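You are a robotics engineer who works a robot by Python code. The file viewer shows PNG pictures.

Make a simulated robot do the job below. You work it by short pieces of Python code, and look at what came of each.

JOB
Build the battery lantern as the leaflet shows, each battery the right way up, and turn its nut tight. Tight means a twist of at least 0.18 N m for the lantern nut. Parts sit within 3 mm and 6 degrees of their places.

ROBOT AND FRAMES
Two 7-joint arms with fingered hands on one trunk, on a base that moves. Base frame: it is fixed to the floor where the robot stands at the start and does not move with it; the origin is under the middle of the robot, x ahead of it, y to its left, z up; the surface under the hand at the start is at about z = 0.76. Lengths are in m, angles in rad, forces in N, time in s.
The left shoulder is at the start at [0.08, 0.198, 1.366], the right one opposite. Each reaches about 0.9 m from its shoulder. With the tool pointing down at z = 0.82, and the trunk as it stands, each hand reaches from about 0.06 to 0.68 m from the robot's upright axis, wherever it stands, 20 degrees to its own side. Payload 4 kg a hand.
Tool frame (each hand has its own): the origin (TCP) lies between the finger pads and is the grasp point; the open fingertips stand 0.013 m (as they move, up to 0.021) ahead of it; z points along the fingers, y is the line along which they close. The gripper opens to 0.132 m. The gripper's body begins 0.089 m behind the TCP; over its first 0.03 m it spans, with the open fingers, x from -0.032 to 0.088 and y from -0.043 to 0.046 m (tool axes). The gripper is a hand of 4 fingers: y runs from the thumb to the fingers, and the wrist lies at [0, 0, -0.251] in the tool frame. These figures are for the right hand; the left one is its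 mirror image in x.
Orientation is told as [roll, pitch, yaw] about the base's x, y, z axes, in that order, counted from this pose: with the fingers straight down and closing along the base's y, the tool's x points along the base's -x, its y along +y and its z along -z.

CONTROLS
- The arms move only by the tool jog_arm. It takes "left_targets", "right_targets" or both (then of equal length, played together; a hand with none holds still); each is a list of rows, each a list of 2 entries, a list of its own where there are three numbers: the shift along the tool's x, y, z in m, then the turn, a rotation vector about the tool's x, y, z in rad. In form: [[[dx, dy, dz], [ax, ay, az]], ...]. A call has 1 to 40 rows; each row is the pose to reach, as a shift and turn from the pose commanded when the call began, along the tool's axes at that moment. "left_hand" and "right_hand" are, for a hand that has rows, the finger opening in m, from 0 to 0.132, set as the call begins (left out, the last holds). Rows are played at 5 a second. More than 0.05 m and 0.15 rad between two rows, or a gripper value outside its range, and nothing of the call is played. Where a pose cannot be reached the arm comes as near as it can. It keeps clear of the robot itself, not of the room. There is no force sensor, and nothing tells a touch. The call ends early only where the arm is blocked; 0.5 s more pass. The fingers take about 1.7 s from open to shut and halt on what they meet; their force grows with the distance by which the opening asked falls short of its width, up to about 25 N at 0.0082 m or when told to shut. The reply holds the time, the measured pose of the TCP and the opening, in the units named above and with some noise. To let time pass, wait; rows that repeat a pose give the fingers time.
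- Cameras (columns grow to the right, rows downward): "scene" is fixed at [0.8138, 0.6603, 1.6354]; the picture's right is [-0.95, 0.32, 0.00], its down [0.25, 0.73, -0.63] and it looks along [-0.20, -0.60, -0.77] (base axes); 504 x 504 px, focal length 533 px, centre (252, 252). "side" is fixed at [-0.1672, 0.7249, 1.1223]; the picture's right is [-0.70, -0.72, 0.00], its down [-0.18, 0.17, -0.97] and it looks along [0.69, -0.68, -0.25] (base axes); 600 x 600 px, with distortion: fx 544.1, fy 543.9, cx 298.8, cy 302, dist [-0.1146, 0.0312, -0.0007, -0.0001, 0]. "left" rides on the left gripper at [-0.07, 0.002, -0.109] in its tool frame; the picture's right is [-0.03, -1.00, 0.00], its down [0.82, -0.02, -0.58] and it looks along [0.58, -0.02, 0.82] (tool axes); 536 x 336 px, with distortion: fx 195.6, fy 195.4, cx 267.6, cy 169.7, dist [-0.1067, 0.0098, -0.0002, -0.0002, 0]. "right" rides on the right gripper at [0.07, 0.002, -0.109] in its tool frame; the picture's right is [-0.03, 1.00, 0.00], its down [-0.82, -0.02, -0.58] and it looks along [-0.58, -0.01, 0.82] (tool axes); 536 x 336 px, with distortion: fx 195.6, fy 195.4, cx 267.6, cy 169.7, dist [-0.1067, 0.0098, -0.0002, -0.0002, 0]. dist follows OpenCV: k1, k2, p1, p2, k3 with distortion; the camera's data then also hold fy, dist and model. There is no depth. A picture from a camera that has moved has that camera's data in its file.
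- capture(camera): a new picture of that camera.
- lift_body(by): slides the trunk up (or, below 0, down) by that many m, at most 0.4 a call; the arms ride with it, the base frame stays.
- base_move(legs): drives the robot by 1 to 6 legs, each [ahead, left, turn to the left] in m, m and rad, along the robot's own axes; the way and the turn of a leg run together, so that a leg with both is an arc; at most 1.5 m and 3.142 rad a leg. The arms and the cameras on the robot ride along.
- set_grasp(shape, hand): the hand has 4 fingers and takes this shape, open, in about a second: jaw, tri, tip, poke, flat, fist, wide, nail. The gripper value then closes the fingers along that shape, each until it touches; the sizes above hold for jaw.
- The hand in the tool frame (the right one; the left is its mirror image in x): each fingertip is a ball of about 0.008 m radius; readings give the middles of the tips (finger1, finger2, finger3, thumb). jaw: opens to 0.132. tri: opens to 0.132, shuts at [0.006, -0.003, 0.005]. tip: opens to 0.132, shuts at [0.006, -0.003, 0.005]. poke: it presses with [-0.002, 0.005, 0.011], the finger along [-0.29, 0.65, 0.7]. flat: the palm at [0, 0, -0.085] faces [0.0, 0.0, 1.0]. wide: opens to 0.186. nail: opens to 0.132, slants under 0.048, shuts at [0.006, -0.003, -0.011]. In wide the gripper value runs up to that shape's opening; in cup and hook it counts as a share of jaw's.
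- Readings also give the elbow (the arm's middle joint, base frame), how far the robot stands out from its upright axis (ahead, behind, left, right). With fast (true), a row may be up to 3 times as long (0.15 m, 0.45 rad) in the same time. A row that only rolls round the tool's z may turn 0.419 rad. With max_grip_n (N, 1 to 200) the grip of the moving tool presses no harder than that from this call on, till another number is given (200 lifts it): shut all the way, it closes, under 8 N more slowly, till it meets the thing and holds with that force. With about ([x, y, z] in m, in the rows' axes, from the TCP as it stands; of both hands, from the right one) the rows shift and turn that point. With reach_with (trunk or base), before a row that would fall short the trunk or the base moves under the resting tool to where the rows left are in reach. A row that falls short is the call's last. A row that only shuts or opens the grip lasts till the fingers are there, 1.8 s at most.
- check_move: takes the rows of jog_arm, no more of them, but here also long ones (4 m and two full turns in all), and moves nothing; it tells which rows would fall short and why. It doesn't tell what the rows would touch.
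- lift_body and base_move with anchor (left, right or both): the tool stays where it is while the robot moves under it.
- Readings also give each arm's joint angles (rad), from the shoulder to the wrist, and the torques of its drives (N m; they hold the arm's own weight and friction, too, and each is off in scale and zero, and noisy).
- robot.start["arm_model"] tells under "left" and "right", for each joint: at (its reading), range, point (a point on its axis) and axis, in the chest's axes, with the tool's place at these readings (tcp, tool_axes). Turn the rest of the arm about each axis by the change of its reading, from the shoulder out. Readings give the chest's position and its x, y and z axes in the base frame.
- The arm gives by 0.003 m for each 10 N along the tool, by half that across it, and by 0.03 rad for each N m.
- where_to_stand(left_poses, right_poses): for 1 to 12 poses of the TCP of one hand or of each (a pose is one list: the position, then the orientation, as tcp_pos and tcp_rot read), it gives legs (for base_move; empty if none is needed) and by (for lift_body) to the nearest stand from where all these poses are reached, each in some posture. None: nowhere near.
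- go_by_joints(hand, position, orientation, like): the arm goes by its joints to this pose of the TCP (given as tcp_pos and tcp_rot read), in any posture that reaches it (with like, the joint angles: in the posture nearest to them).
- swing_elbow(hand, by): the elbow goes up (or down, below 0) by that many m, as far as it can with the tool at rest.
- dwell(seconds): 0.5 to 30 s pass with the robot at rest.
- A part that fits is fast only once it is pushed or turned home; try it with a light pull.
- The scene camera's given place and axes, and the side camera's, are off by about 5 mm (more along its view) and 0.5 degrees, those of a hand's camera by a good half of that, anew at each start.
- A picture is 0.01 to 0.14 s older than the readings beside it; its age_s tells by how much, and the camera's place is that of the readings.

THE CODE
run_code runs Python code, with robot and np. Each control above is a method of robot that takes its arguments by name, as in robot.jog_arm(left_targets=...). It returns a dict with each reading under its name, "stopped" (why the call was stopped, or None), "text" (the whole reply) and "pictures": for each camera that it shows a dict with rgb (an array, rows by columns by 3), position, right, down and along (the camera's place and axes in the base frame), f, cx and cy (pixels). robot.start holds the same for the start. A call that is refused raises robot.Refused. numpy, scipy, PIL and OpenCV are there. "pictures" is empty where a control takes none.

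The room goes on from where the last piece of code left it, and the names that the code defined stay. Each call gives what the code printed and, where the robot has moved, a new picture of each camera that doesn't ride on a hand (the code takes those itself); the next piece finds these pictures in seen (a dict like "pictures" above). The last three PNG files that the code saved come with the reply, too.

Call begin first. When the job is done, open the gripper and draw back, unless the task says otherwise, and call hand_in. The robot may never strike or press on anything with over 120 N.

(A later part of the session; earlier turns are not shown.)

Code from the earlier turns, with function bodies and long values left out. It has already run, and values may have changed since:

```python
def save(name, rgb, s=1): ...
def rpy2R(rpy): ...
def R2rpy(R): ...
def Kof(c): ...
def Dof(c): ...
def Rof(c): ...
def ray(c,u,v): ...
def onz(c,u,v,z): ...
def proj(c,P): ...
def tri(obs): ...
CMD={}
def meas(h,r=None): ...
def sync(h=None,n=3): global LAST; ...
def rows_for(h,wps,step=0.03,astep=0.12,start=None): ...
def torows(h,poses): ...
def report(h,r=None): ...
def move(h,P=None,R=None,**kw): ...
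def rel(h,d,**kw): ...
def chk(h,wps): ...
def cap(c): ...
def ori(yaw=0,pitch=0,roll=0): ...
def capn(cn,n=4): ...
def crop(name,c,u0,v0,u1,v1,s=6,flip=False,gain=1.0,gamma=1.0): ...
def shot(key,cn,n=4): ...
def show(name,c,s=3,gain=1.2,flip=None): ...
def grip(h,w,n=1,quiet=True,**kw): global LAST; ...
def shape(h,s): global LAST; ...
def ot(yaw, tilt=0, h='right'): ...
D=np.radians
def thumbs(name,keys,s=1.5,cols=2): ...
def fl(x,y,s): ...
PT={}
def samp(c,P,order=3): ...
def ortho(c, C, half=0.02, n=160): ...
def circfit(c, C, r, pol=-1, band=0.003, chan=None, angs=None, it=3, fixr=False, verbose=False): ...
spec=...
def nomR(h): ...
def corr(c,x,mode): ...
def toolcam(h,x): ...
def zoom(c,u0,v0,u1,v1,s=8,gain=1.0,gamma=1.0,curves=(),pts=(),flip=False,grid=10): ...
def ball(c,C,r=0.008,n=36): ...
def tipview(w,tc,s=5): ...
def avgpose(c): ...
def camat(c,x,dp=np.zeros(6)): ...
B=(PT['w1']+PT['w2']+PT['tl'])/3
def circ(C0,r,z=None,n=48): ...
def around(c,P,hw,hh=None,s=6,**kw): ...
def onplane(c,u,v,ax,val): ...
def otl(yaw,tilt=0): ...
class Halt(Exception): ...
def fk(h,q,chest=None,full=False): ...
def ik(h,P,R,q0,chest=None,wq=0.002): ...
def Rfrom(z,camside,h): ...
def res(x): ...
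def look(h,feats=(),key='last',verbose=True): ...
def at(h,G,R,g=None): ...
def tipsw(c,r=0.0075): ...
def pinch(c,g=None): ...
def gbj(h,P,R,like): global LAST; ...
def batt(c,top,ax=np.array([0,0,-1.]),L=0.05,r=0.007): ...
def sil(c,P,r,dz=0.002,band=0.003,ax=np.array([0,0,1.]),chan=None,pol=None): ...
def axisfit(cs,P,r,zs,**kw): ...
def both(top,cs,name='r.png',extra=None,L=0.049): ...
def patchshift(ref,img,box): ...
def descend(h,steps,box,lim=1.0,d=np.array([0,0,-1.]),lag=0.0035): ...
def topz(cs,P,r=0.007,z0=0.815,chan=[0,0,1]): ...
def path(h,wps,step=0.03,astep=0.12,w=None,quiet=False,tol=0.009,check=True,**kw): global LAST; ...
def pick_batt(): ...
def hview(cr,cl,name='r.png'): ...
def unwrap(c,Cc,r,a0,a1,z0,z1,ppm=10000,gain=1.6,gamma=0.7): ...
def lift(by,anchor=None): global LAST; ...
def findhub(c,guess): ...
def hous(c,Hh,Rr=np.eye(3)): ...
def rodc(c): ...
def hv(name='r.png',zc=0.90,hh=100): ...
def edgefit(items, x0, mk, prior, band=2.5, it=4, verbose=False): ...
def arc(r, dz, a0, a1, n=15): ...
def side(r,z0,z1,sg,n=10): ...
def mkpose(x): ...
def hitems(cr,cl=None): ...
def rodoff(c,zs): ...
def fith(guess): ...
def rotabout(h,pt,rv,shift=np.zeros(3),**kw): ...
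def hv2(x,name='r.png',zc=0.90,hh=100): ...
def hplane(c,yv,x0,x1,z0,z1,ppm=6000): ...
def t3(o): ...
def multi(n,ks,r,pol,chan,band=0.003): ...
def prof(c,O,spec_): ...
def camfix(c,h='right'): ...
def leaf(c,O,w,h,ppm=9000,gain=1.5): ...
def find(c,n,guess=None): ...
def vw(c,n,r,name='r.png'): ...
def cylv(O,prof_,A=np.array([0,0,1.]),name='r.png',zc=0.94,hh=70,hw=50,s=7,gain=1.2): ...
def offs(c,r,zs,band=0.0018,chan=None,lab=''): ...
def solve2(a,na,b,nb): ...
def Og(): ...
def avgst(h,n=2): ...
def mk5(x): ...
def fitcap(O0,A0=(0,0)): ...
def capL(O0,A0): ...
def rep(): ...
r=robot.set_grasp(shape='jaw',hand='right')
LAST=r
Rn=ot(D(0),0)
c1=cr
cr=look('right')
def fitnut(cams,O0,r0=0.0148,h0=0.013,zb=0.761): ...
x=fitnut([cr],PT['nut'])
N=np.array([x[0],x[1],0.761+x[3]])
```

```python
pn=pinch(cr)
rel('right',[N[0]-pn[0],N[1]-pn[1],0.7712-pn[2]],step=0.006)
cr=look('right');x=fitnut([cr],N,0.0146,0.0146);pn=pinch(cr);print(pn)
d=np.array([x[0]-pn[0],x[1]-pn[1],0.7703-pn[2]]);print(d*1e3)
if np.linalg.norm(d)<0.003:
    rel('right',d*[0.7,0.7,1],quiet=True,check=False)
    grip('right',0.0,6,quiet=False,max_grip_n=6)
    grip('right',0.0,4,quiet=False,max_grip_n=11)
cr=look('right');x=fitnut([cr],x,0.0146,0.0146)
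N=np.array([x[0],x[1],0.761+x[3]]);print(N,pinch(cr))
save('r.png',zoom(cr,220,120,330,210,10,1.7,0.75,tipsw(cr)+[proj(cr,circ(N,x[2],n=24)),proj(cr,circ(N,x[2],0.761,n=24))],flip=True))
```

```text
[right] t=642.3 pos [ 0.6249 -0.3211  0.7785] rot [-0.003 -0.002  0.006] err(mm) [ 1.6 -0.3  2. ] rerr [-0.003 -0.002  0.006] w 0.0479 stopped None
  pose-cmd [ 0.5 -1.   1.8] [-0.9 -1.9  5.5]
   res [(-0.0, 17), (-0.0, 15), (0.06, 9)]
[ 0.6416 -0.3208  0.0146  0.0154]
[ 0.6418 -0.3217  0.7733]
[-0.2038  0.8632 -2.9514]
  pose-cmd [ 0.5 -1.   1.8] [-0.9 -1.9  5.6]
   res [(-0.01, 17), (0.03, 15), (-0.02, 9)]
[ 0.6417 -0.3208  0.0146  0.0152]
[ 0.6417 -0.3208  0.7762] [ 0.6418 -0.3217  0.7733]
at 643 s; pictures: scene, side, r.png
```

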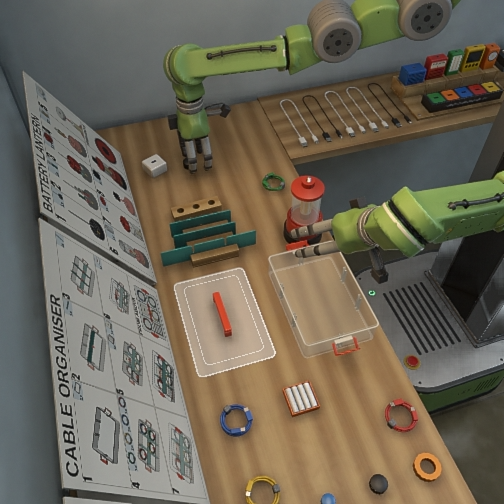

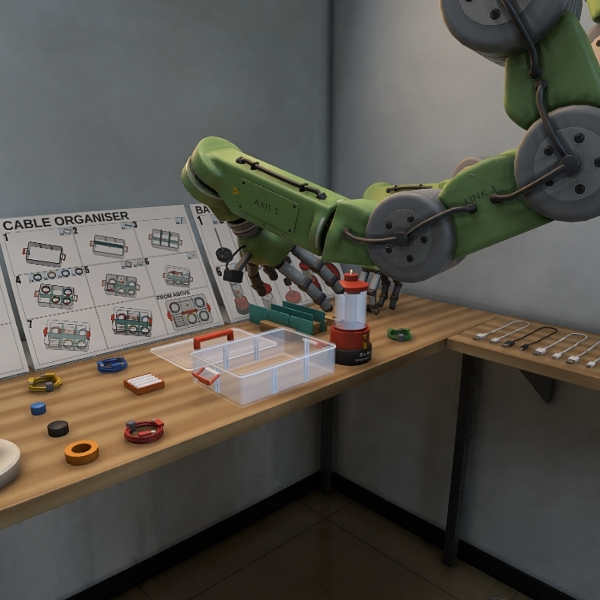

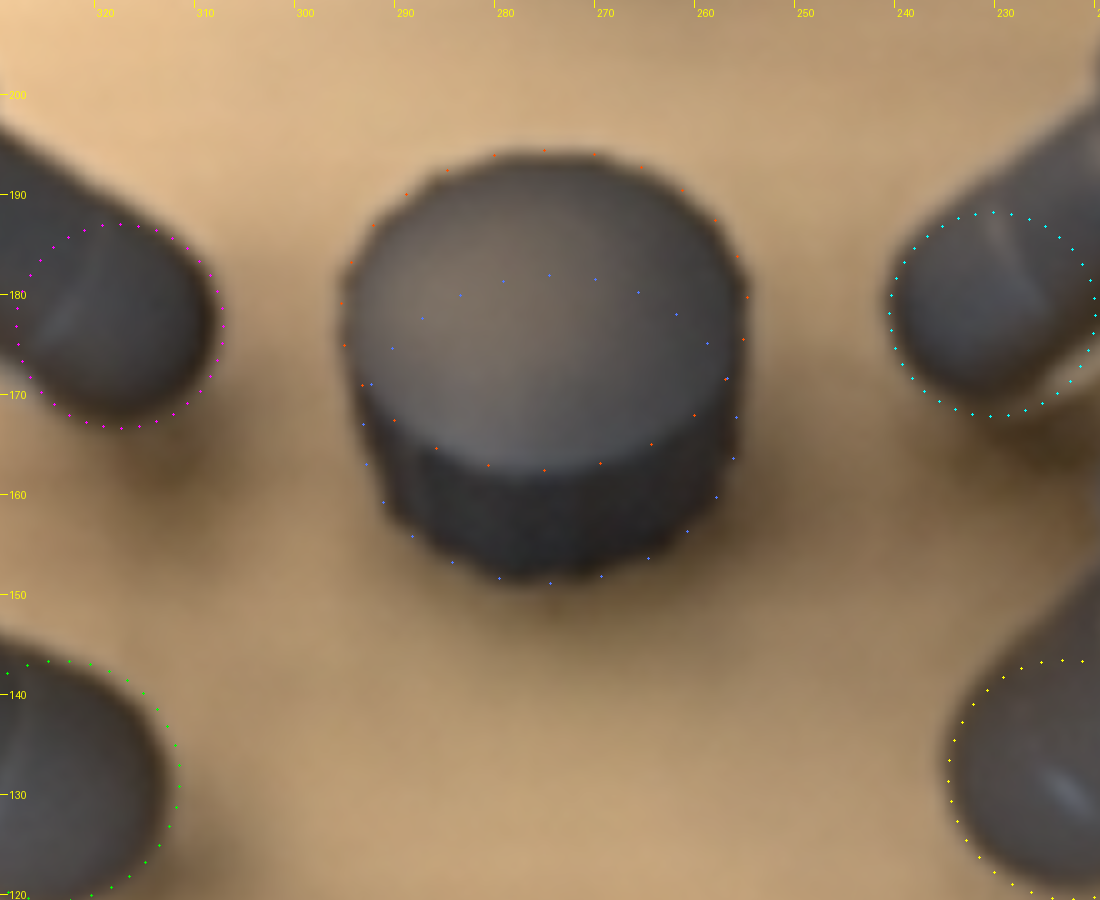

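```python
P0,tq0=avgst('right',1)
rel('right',[-0.0002,0.0005,-0.0026],quiet=True,check=False)
P1,tq1=avgst('right',1);print(P1,np.round(tq1-tq0,1))
grip('right',0.0,6,quiet=False,max_grip_n=6)
grip('right',0.0,4,quiet=False,max_grip_n=11)
cr=look('right');x=fitnut([cr],x,0.0146,0.0146)
N=np.array([x[0],x[1],0.761+x[3]]);print(N,pinch(cr))
save('r.png',zoom(cr,220,120,330,210,10,1.7,0.75,tipsw(cr)+[proj(cr,circ(N,x[2],n=24)),proj(cr,circ(N,x[2],0.761,n=24))],flip=True))
```

```text
[ 0.6233 -0.3216  0.7761] [-0.1  0.3 -0.2 -0.2 -0.   0.  -0. ]
right w 0.0064 [[0.0183, 0.007, 0.0056], [-0.0173, 0.0216, 0.0056], [-0.0182, -0.0182, 0.0049], [0.019, -0.0039, 0.0047]] None
right w 0.0064 [[0.0183, 0.007, 0.0056], [-0.0179, 0.0211, 0.0052], [-0.0182, -0.0182, 0.0049], [0.0193, -0.004, 0.0031]] None
  pose-cmd [ 0.3 -0.5  1.3] [-1.5 -1.   5.7]
   res [(0.01, 17), (-0.0, 15), (0.0, 9)]
[ 0.6424 -0.3186  0.0148  0.0155]
[ 0.6424 -0.3186  0.7765] [ 0.6414 -0.3207  0.7702]
at 654 s; pictures: scene, side, r.png
```

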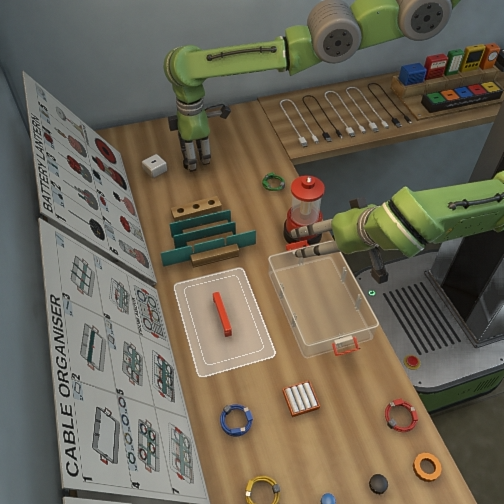

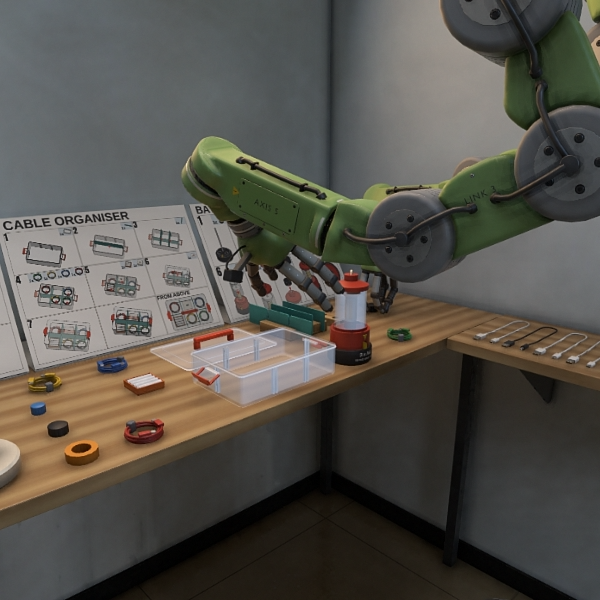

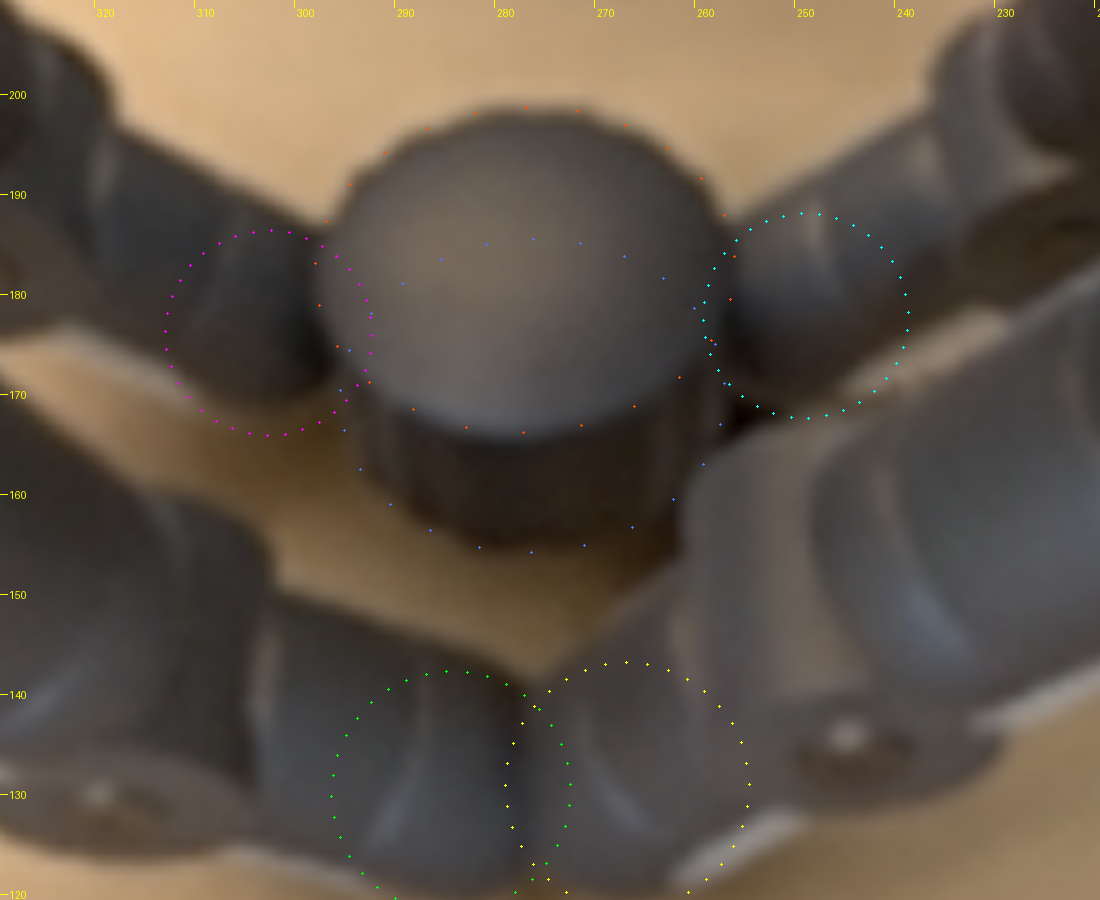

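```python
P,R=cr['pose'];gN=R.T@(N-P);aN=R.T@np.array([0,0,1.]);print(gN,aN)
ref=cr['rgb']
rel('right',[0,0,0.012],step=0.003,quiet=True)
rel('right',[-0.03,0,0.05],step=0.012,quiet=True)
lift(0.06,None)
rel('left',[0,0,-0.06],quiet=True)
cr=look('right');print(patchshift(ref,cr['rgb'],(262,160,292,192)),np.array(cr['tips']).round(4))
P,R=cr['pose'];N=P+R@gN
save('r.png',zoom(cr,220,120,330,210,10,1.7,0.75,tipsw(cr)+[proj(cr,circ(N,0.0148,n=24)),proj(cr,circ(N,0.0148,N[2]-0.0155,n=24))],flip=True))
print(LAST['right_joint angles'])
for hd in (0,45,90,120):
    Rr=ot(D(hd),0);Pp=at('right',[B[0],B[1],0.975],Rr,gN)
    print(hd,end=' ');chk('right',[(np.array([0.53,-0.2,0.98]),ot(D(hd/2),0)),(Pp,Rr)])
```

```text
[-0.019   0.0021 -0.0012] [-0.001  -0.0015 -1.    ]
[] None [0.0039, -0.0003, 1.3333] [-0.743, 0.097]
[left] t=660.1 pos [0.4656 0.1107 0.9763] rot [-0.001  0.701  1.613] err(mm) [0.6 0.7 1.3] rerr [-0.001 -0.001  0.008] w 0.1316 stopped None
[0.197, -0.442, 1.353, 0.984, 1.707, -2.471, -2.08] [0.1619, 0.2144, 1.1091]
[right] t=660.1 pos [ 0.5933 -0.3218  0.8975] rot [-0.001  0.     0.006] err(mm) [ 0.2 -1.5  1.6] rerr [-0.001 -0.     0.006] w 0.0064 stopped None
[0.236, 0.281, 0.948, 0.464, 0.707, -2.086, -1.103] [0.291, -0.2452, 1.1475]
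  pose-cmd [-0.6  0.4  1.4] [-1.5 -1.6  5.8]
(array([0.25, 0.75]), 0.9819931983947754) [[ 0.0183  0.007   0.0056]
 [-0.0179  0.0211  0.0052]
 [-0.0182 -0.0182  0.0049]
 [ 0.0193 -0.004   0.0031]]
[0.236, 0.278, 0.949, 0.466, 0.707, -2.086, -1.103]
0 every row is in reach
right fingertips at the last pose, as now bent (base frame): [[0.425, -0.021, 0.97], [0.461, -0.007, 0.97], [0.461, -0.046, 0.97], [0.424, -0.032, 0.971]]
45 every row is in reach
right fingertips at the last pose, as now bent (base frame): [[0.432, -0.049, 0.97], [0.448, -0.013, 0.97], [0.475, -0.041, 0.97], [0.439, -0.057, 0.971]]
90 every row is in reach
right fingertips at the last pose, as now bent (base frame): [[0.457, -0.063, 0.97], [0.443, -0.027, 0.97], [0.482, -0.027, 0.97], [0.468, -0.064, 0.971]]
120 every row is in reach
right fingertips at the last pose, as now bent (base frame): [[0.476, -0.061, 0.97], [0.446, -0.036, 0.97], [0.48, -0.017, 0.97], [0.486, -0.056, 0.971]]
at 664 s; pictures: scene, side, r.png
```

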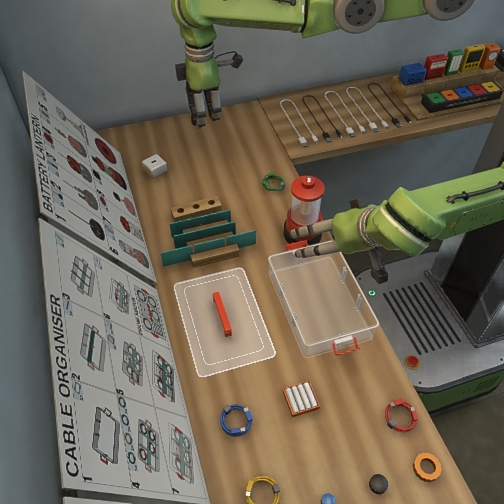

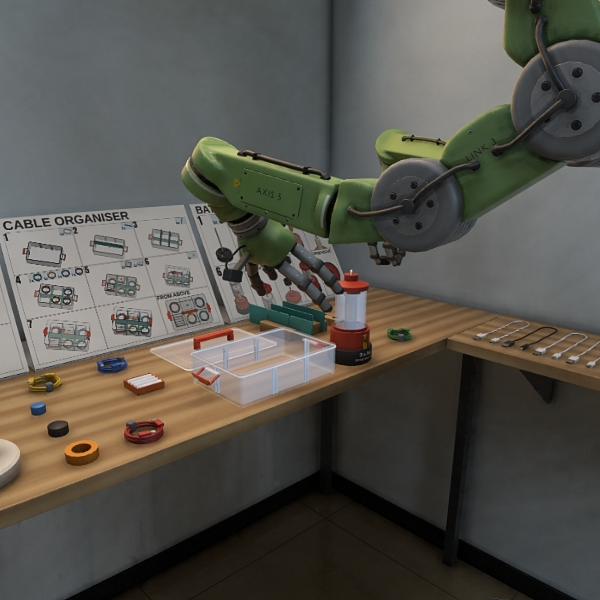

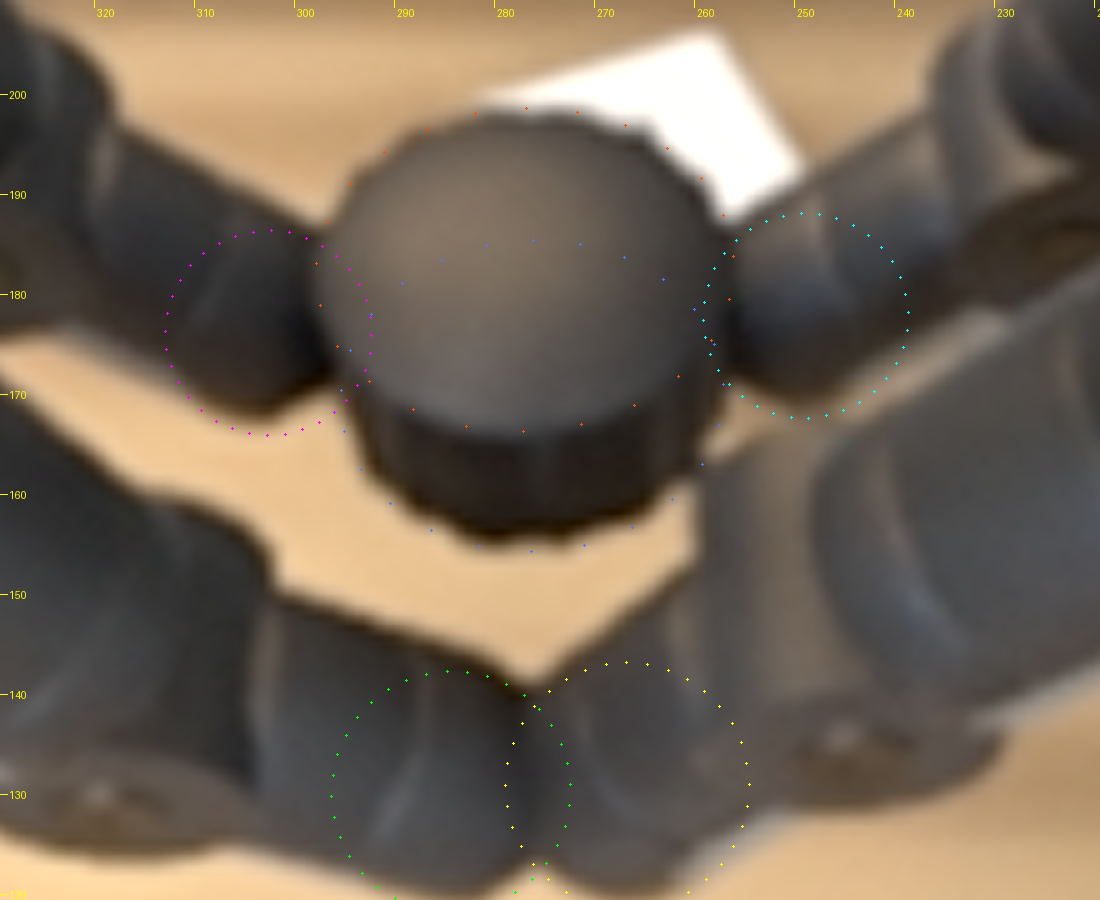

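```python
move('left',np.array([0.465,0.088,0.90]),quiet=True)
Rr=ot(0,0);Pp=at('right',[B[0],B[1],0.9315+0.0155+0.012],Rr,gN)
path('right',[(np.array([0.55,-0.25,0.98]),Rr),(Pp+[0,-0.03,0.02],Rr),(Pp,Rr)],step=0.025)
print(LAST['right_joint angles'])
cr=look('right'); cl=look('left');P,R=cr['pose'];N=P+R@gN;print(N,patchshift(ref,cr['rgb'],(262,160,292,192)))
def nutv(N,A=np.array([0,0,1.]),name='r.png',zc=0.93):
    ims=[]
    for c,hw,s in((cl,35,12),(cr,60,7)):
        u,v=proj(c,[B[0],B[1],zc]);v=np.clip(v,hw+1,335-hw)
        ims.append(zoom(c,int(u)-hw,int(v)-hw,int(u)+hw,int(v)+hw,s,1.4,0.75,[np.vstack([proj(c,circ(N,0.0148,n=24)),proj(c,circ(N-A*0.015,0.0148,n=24))]),proj(c,circ(B,0.003,0.9315,10)),np.vstack([proj(c,circ(B,0.013,0.9235,24)),proj(c,circ(B,0.033,0.9047,40))])],flip=True))
    save(name,np.hstack(ims))
nutv(N)
```

```text
[right] t=671.2 pos [ 0.4439 -0.0268  0.9591] rot [-0.003 -0.002  0.005] err(mm) [0.3 0.3 1.3] rerr [-0.003 -0.002  0.005] w 0.0064 stopped None
[-0.442, -0.41, 1.567, 0.792, 1.012, -2.541, -0.119]
  pose-cmd [-0.2 -0.1  1.3] [-3.2 -1.8  5.7]
  pose-cmd [1.6 0.7 2.8] [ 1.9 -5.2  1.6]
[ 0.4624 -0.0249  0.9603] (array([-0.75,  2.5 ]), 0.8242160677909851)
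at 675 s; pictures: scene, side, r.png
```

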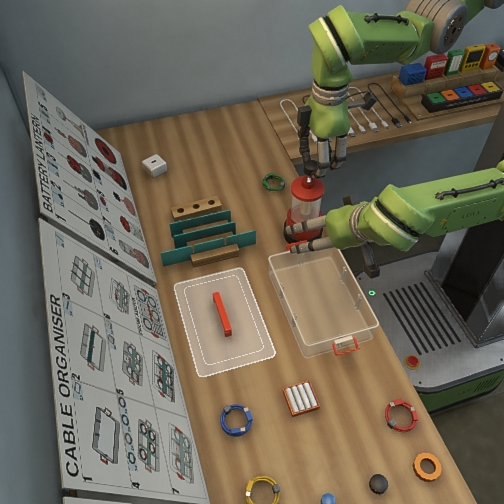

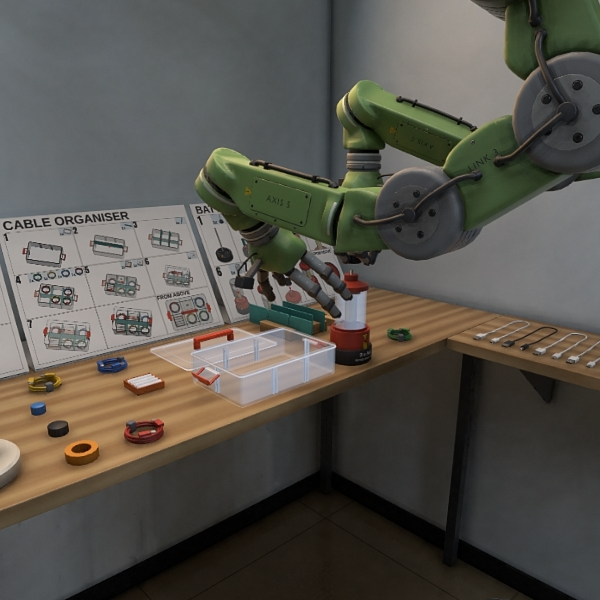

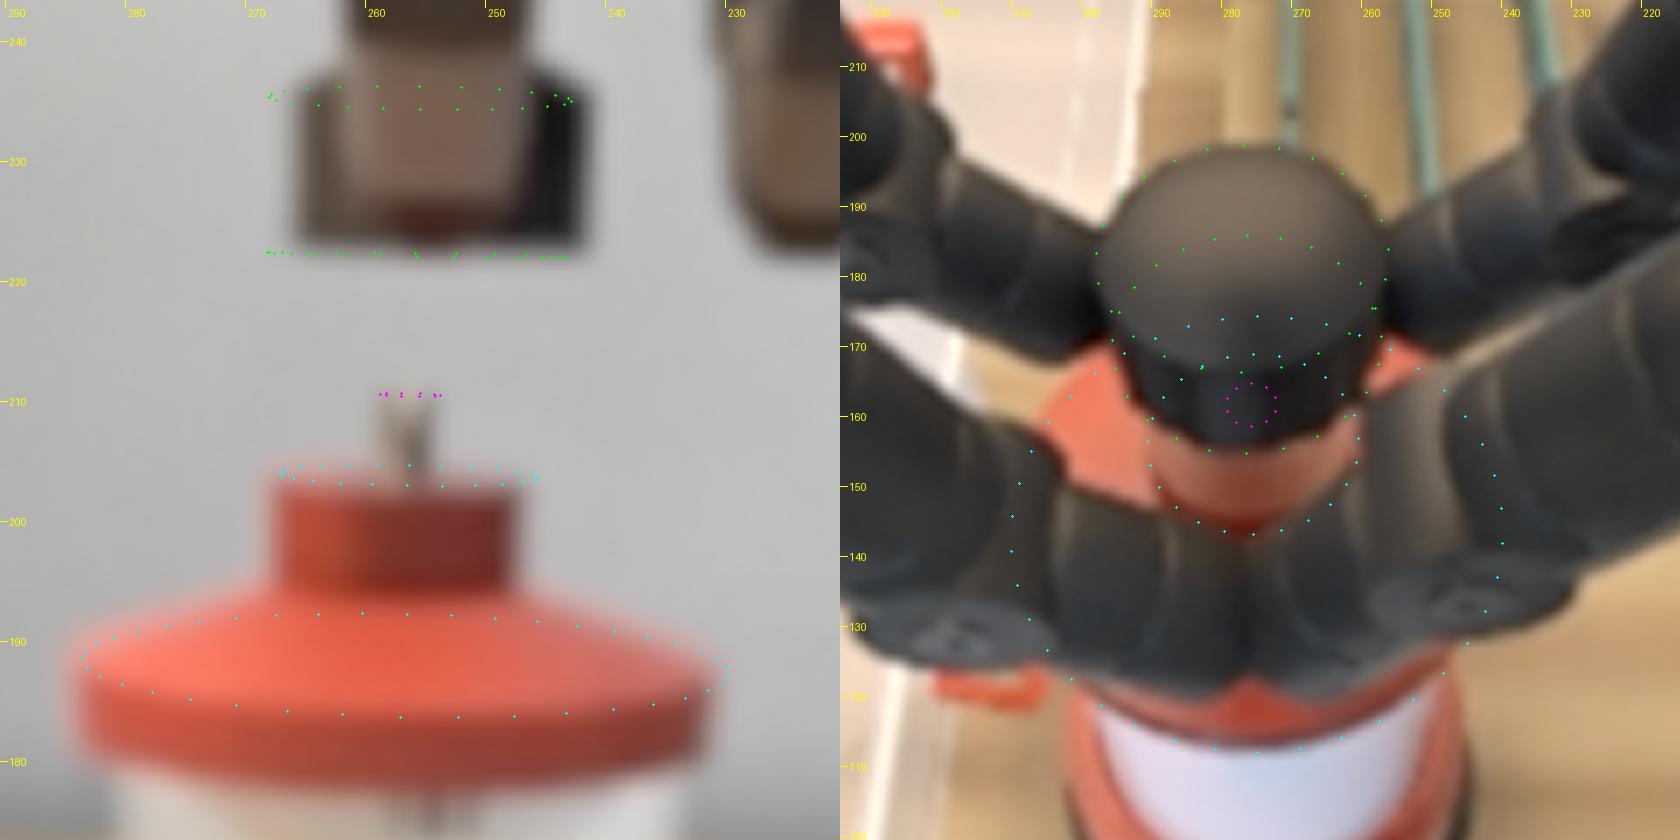

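```python
def nutoff(N,verbose=True):
    a=sil(cl,[B[0],B[1],N[2]-0.009],0.0148,dz=0.002,band=0.005);b=sil(cl,[B[0],B[1],0.918],0.013,dz=0.002,band=0.003);c_=sil(cl,[B[0],B[1],0.927],0.003,dz=0.0015,band=0.002);d_=sil(cl,[B[0],B[1],0.902],0.033,dz=0.001,band=0.003)
    print('L nut',np.round(np.array(a[:2])*1e3,2),'hub',np.round(np.array(b[:2])*1e3,2),'rod',np.round(np.array(c_[:2])*1e3,2),'cap',np.round(np.array(d_[:2])*1e3,2),'n',a[2].round(2))
    return a,b,c_,d_
def rightoff(N):
    def mk(x): return (np.array([x[0],x[1],N[2]]),np.array([0,0,1.]))
    x=edgefit([(cr,arc(0.0148,0,115,245,17),None),(cr,arc(0.0148,-0.0155,-60,60,15),None)],N[:2],mk,np.array([.002,.002]),band=2)
    def mk2(x): return (np.array([x[0],x[1],0.9235]),np.array([0,0,1.]))
    y=edgefit([(cr,arc(0.033,-0.0248,-50,50,21),[0,0,1])],B[:2],mk2,np.array([.004,.004]),band=3.5)
    s=[sil(cr,[B[0],B[1],z],r,band=0.003) for r,z in((0.0375,0.815),(0.041,0.785),(0.029,0.86))]
    print('R nut-B',np.round((x-B[:2])*1e3,2),'cap-B',np.round((y-B[:2])*1e3,2),'sil',[np.round(np.array(q[:2])*1e3,2).tolist() for q in s],s[0][2].round(2))
    return x,y
nutoff(N);rightoff(N)
rel('right',[0.0027,0,-0.010],step=0.005,quiet=True)
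cr=look('right'); cl=look('left');P,R=cr['pose'];N=P+R@gN;print(N)
nutoff(N);rightoff(N);nutv(N)
```

```text
L nut [-2.59 14.31] hub [ 1.2  12.41] rod [0.31 2.6 ] cap [ 1.09 32.71] n [ 1.    0.01 -0.  ]
R nut-B [0.25 0.13] cap-B [2.25 0.64] sil [[0.89, 38.1], [0.66, 42.88], [2.13, 29.83]] [-0.05  1.    0.  ]
  pose-cmd [0.3 0.2 0.6] [-3.  -1.8  5.6]
  pose-cmd [1.6 0.7 2.8] [ 1.9 -5.2  1.6]
[ 0.4656 -0.0247  0.9497]
L nut [ 1.7 14.2] hub [ 1.25 12.36] rod [0.45 2.16] cap [ 1.23 32.76] n [ 1.    0.01 -0.  ]
R nut-B [3.37 0.48] cap-B [1.18 0.73] sil [[-1.49, 35.41], [-0.42, 41.69], [0.74, 31.32]] [-0.05  1.    0.  ]
at 682 s; pictures: scene, side, r.png
```

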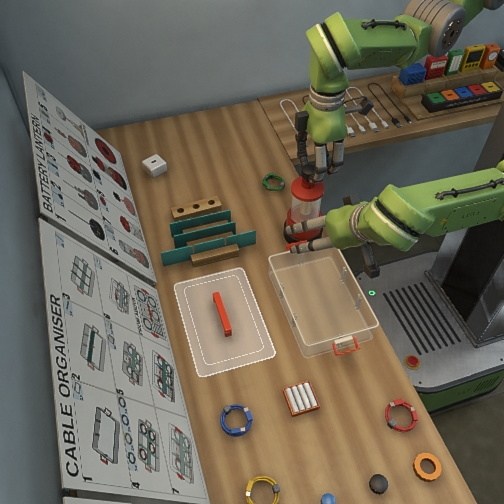

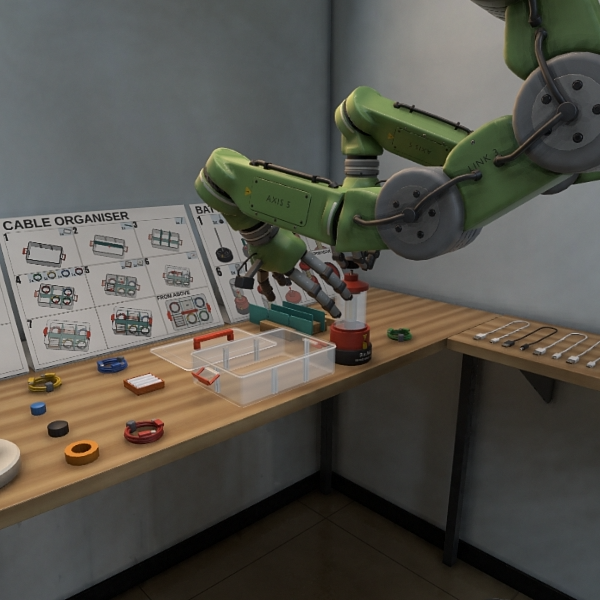

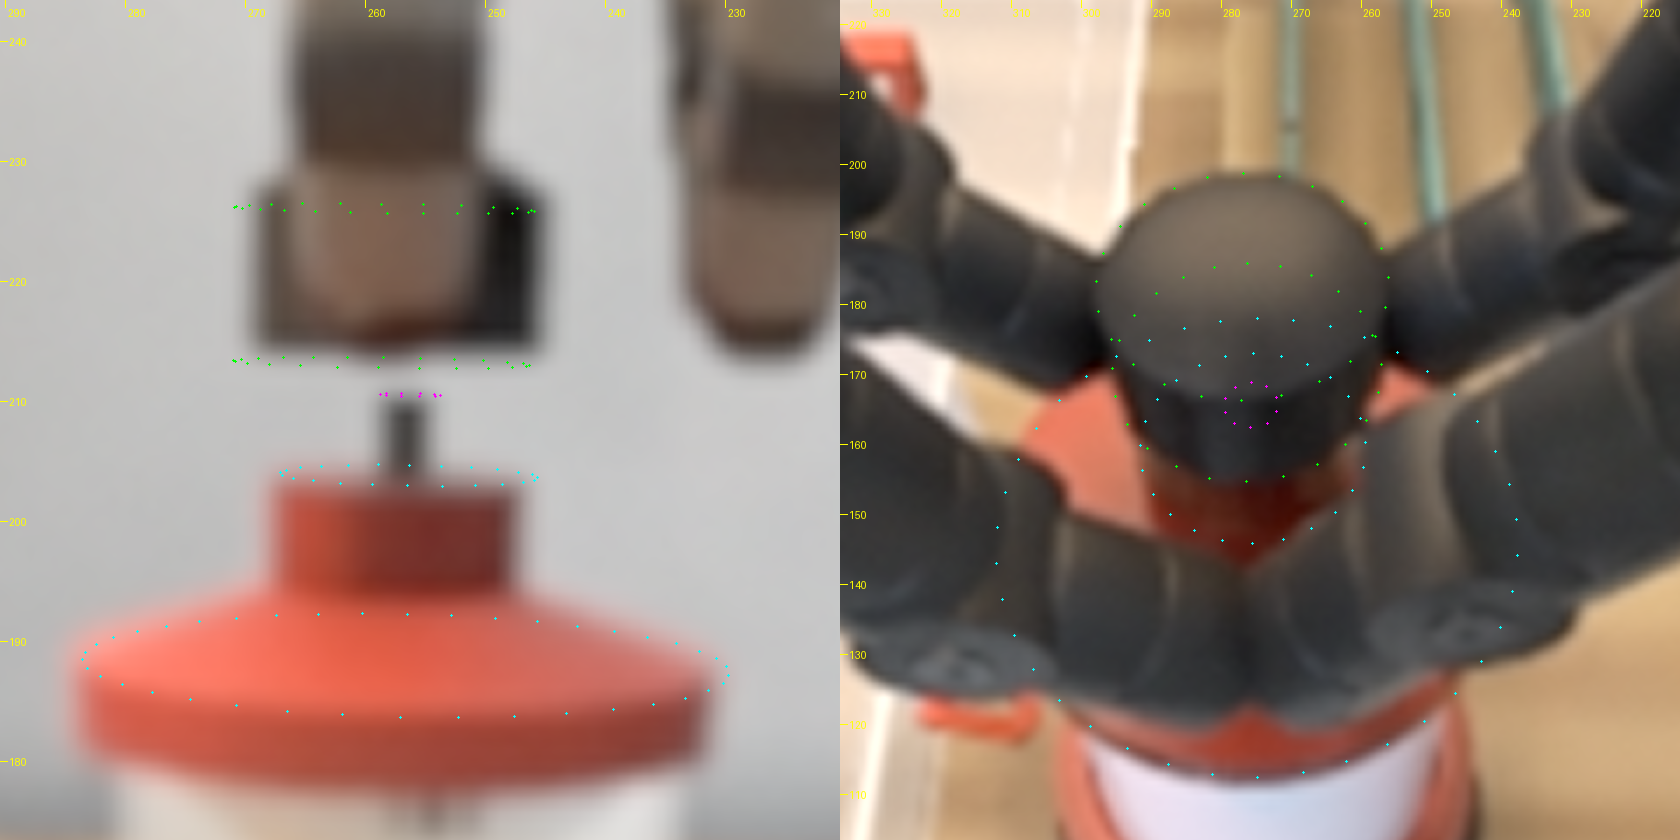

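```python
def gapz(c=None,offs_=(-0.0095,0.0095)):
    c=c or cl;d=B-c['position'];n=np.cross([0,0,1.],d);n/=np.linalg.norm(n);zs=np.arange(0.916,0.945,0.0001);out=[]
    for o in offs_:
        S=np.mean([samp(c,np.array([B[0],B[1],0])+n*(o+0.0007+e)+zs[:,None]*[0,0,1.]) for e in(-0.001,0,0.001)],0)[:,1]
        g=np.gradient(S);m=zs>0.9225;j=np.where(m,g,1e9).argmin();k=(np.abs(zs-zs[j])<0.0015)&(g<0.5*g[j]);out.append((zs[k]*g[k]).sum()/g[k].sum())
    return np.array(out)
def Lshot():
    global cl
    pose=cl;c=capn('left',2);cl=dict(pose);cl['rgb']=c['rgb'];return cl
def nutx(zb):
    a=sil(cl,[B[0],B[1],zb+0.006],0.0148,dz=0.002,band=0.004);b=sil(cl,[B[0],B[1],0.918],0.013,dz=0.002,band=0.003);return np.round([a[0]*1e3,a[1]*1e3,b[0]*1e3],2)
print(gapz())
P0,tq0=avgst('right',1);e0=P0-CMD['right'][0]
ims=[]
for d in ([-0.0011,0,-0.002],[0,0,-0.0015],[0,0,-0.0015],[0,0,-0.001],[0,0,-0.001],[0,0,-0.001]):
    rel('right',d,step=0.003,quiet=True,check=False)
    P,tq=avgst('right',1);Lshot();g=gapz();ox=nutx(g.mean())
    print(np.round(CMD['right'][0],4),np.round((P-CMD['right'][0]-e0)*1e3,1),np.round(tq-tq0,1),g.round(4),ox)
    u,v=proj(cl,[B[0],B[1],0.935]);ims.append(zoom(cl,int(u)-22,int(v)-18,int(u)+22,int(v)+18,12,1.4,0.75,[],flip=True))
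    if abs(ox[0]-0.45)>1.0 and g.mean()<0.9335: print('off');break
    if (tq-tq0)[1]<-1.5: print('touch');break
while len(ims)<6: ims.append(ims[-1]*0)
save('r.png',np.vstack([np.hstack(ims[:3]),np.hstack(ims[3:6])]))
```

```text
[0.9359 0.9355]
[ 0.4452 -0.0271  0.9458] [-0.8 -0.2  0.4] [-0.   0.1 -0.  -0.1  0.  -0.   0. ] [0.9337 0.9335] [ 0.15 14.16  1.24]
[ 0.4452 -0.0271  0.9443] [ 0.  -0.1 -1.4] [ 0.1  0.1 -0.  -0.1  0.  -0.   0. ] [0.9322 0.9318] [ 0.82 14.4   1.2 ]
[ 0.4452 -0.0271  0.9428] [0.7 0.  0.3] [ 0.1 -0.1 -0.   0.   0.  -0.   0. ] [0.9308 0.9305] [ 0.76 14.45  1.25]
[ 0.4452 -0.0271  0.9418] [ 0.   0.5 -0.6] [ 0.2 -0.4 -0.3 -0.2 -0.1 -0.1  0. ] [0.9294 0.9297] [ 0.3 14.3  1.2]
[ 0.4452 -0.0271  0.9408] [-0.2  0.5  0.1] [ 0.3 -0.7 -0.6 -0.3 -0.1 -0.2  0. ] [0.9292 0.9295] [ 0.15 14.25  1.15]
[ 0.4452 -0.0271  0.9398] [-1.6 -0.3 -0.2] [ 0.3 -0.  -0.1 -0.1 -0.1 -0.2  0. ] [0.9275 0.9274] [-0.05 14.25  0.31]
at 694 s; pictures: scene, side, r.png
```

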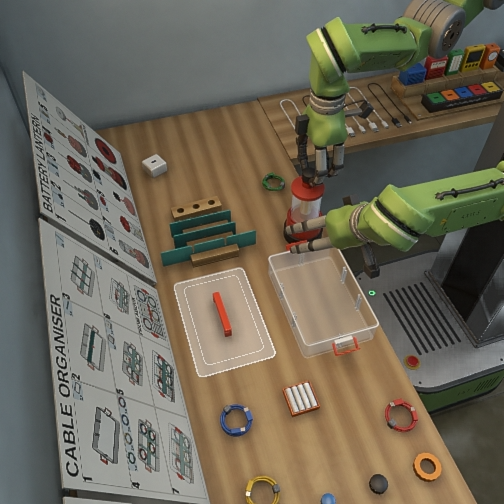

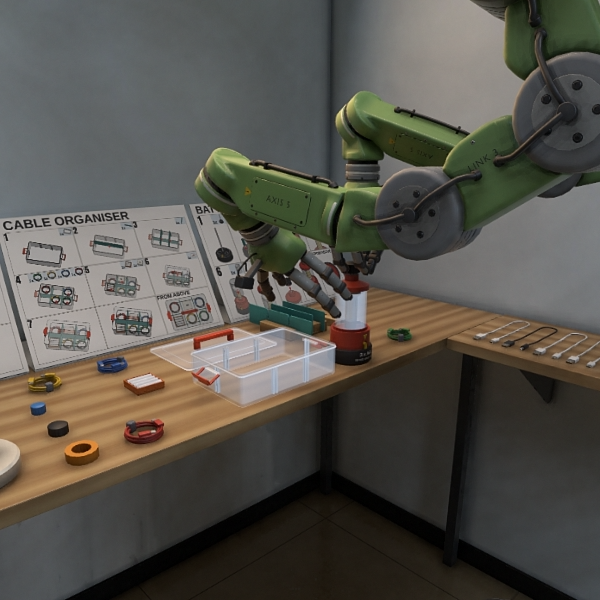

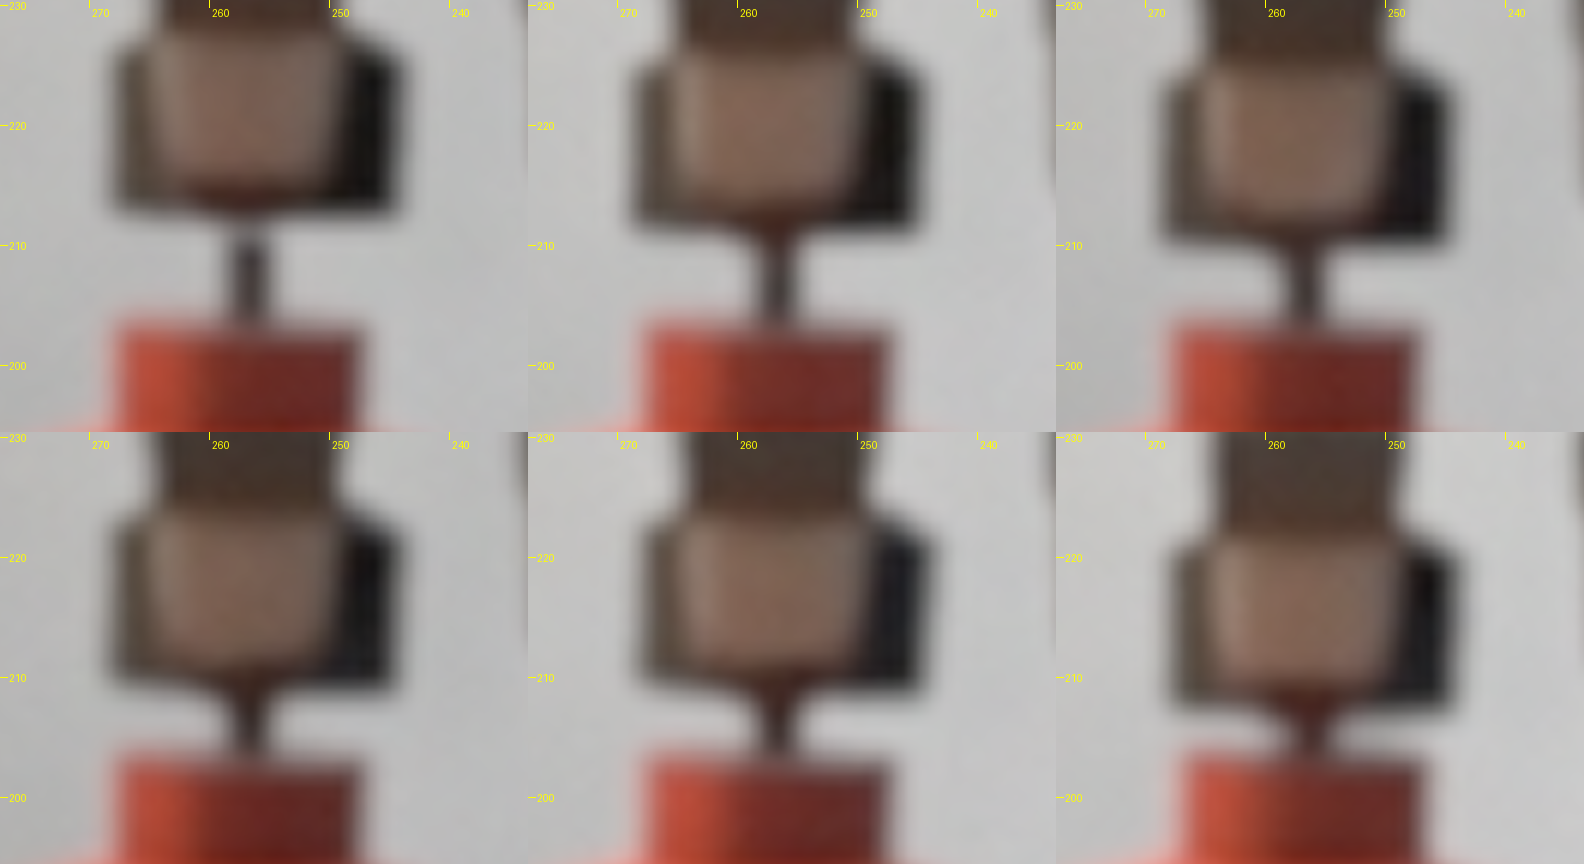

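```python
cl0=cl
cr=look('right'); Lshot();P,R=cr['pose'];N=P+R@gN;print(N,np.array(cr['tips']).round(4))
nutoff(N);rightoff(N);nutv(N)
print([np.round(np.array(sil(cl,[B[0],B[1],z],r,band=0.003)[:2])*1e3,2) for r,z in((0.029,0.89),(0.029,0.86),(0.0375,0.812),(0.041,0.78))])
u,v=proj(cl,[B[0],B[1],0.85])
save('r2.png',zoom(cl,int(u)-70,int(v)-85,int(u)+70,int(v)+95,5,1.2,0.8,[proj(cl,circ(B,0.041,0.761,40)),proj(cl,circ(B,0.0375,0.825,40)),proj(cl,circ(B,0.033,0.9047,40))],flip=True))
```

```text
pose-cmd [-0.9 -0.5  0.8] [-2.9 -1.9  5. ]
[ 0.4632 -0.0254  0.9418] [[ 0.0183  0.007   0.0056]
 [-0.0179  0.0211  0.0052]
 [-0.0182 -0.0182  0.0049]
 [ 0.0193 -0.004   0.0031]]
L nut [-0.01 14.2 ] hub [ 0.3  12.12] rod [0.54 3.25] cap [ 0.2 32.6] n [ 1.    0.01 -0.  ]
R nut-B [ 0.77 -0.14] cap-B [-0.2  -0.31] sil [[0.5, 38.2], [-0.96, 42.03], [1.99, 30.35]] [-0.05  1.    0.  ]
[array([-0.16, 29.14]), array([-0.17, 29.26]), array([ 0.14, 37.26]), array([ 0.1 , 41.71])]
at 698 s; pictures: scene, side, r.png, r2.png
```

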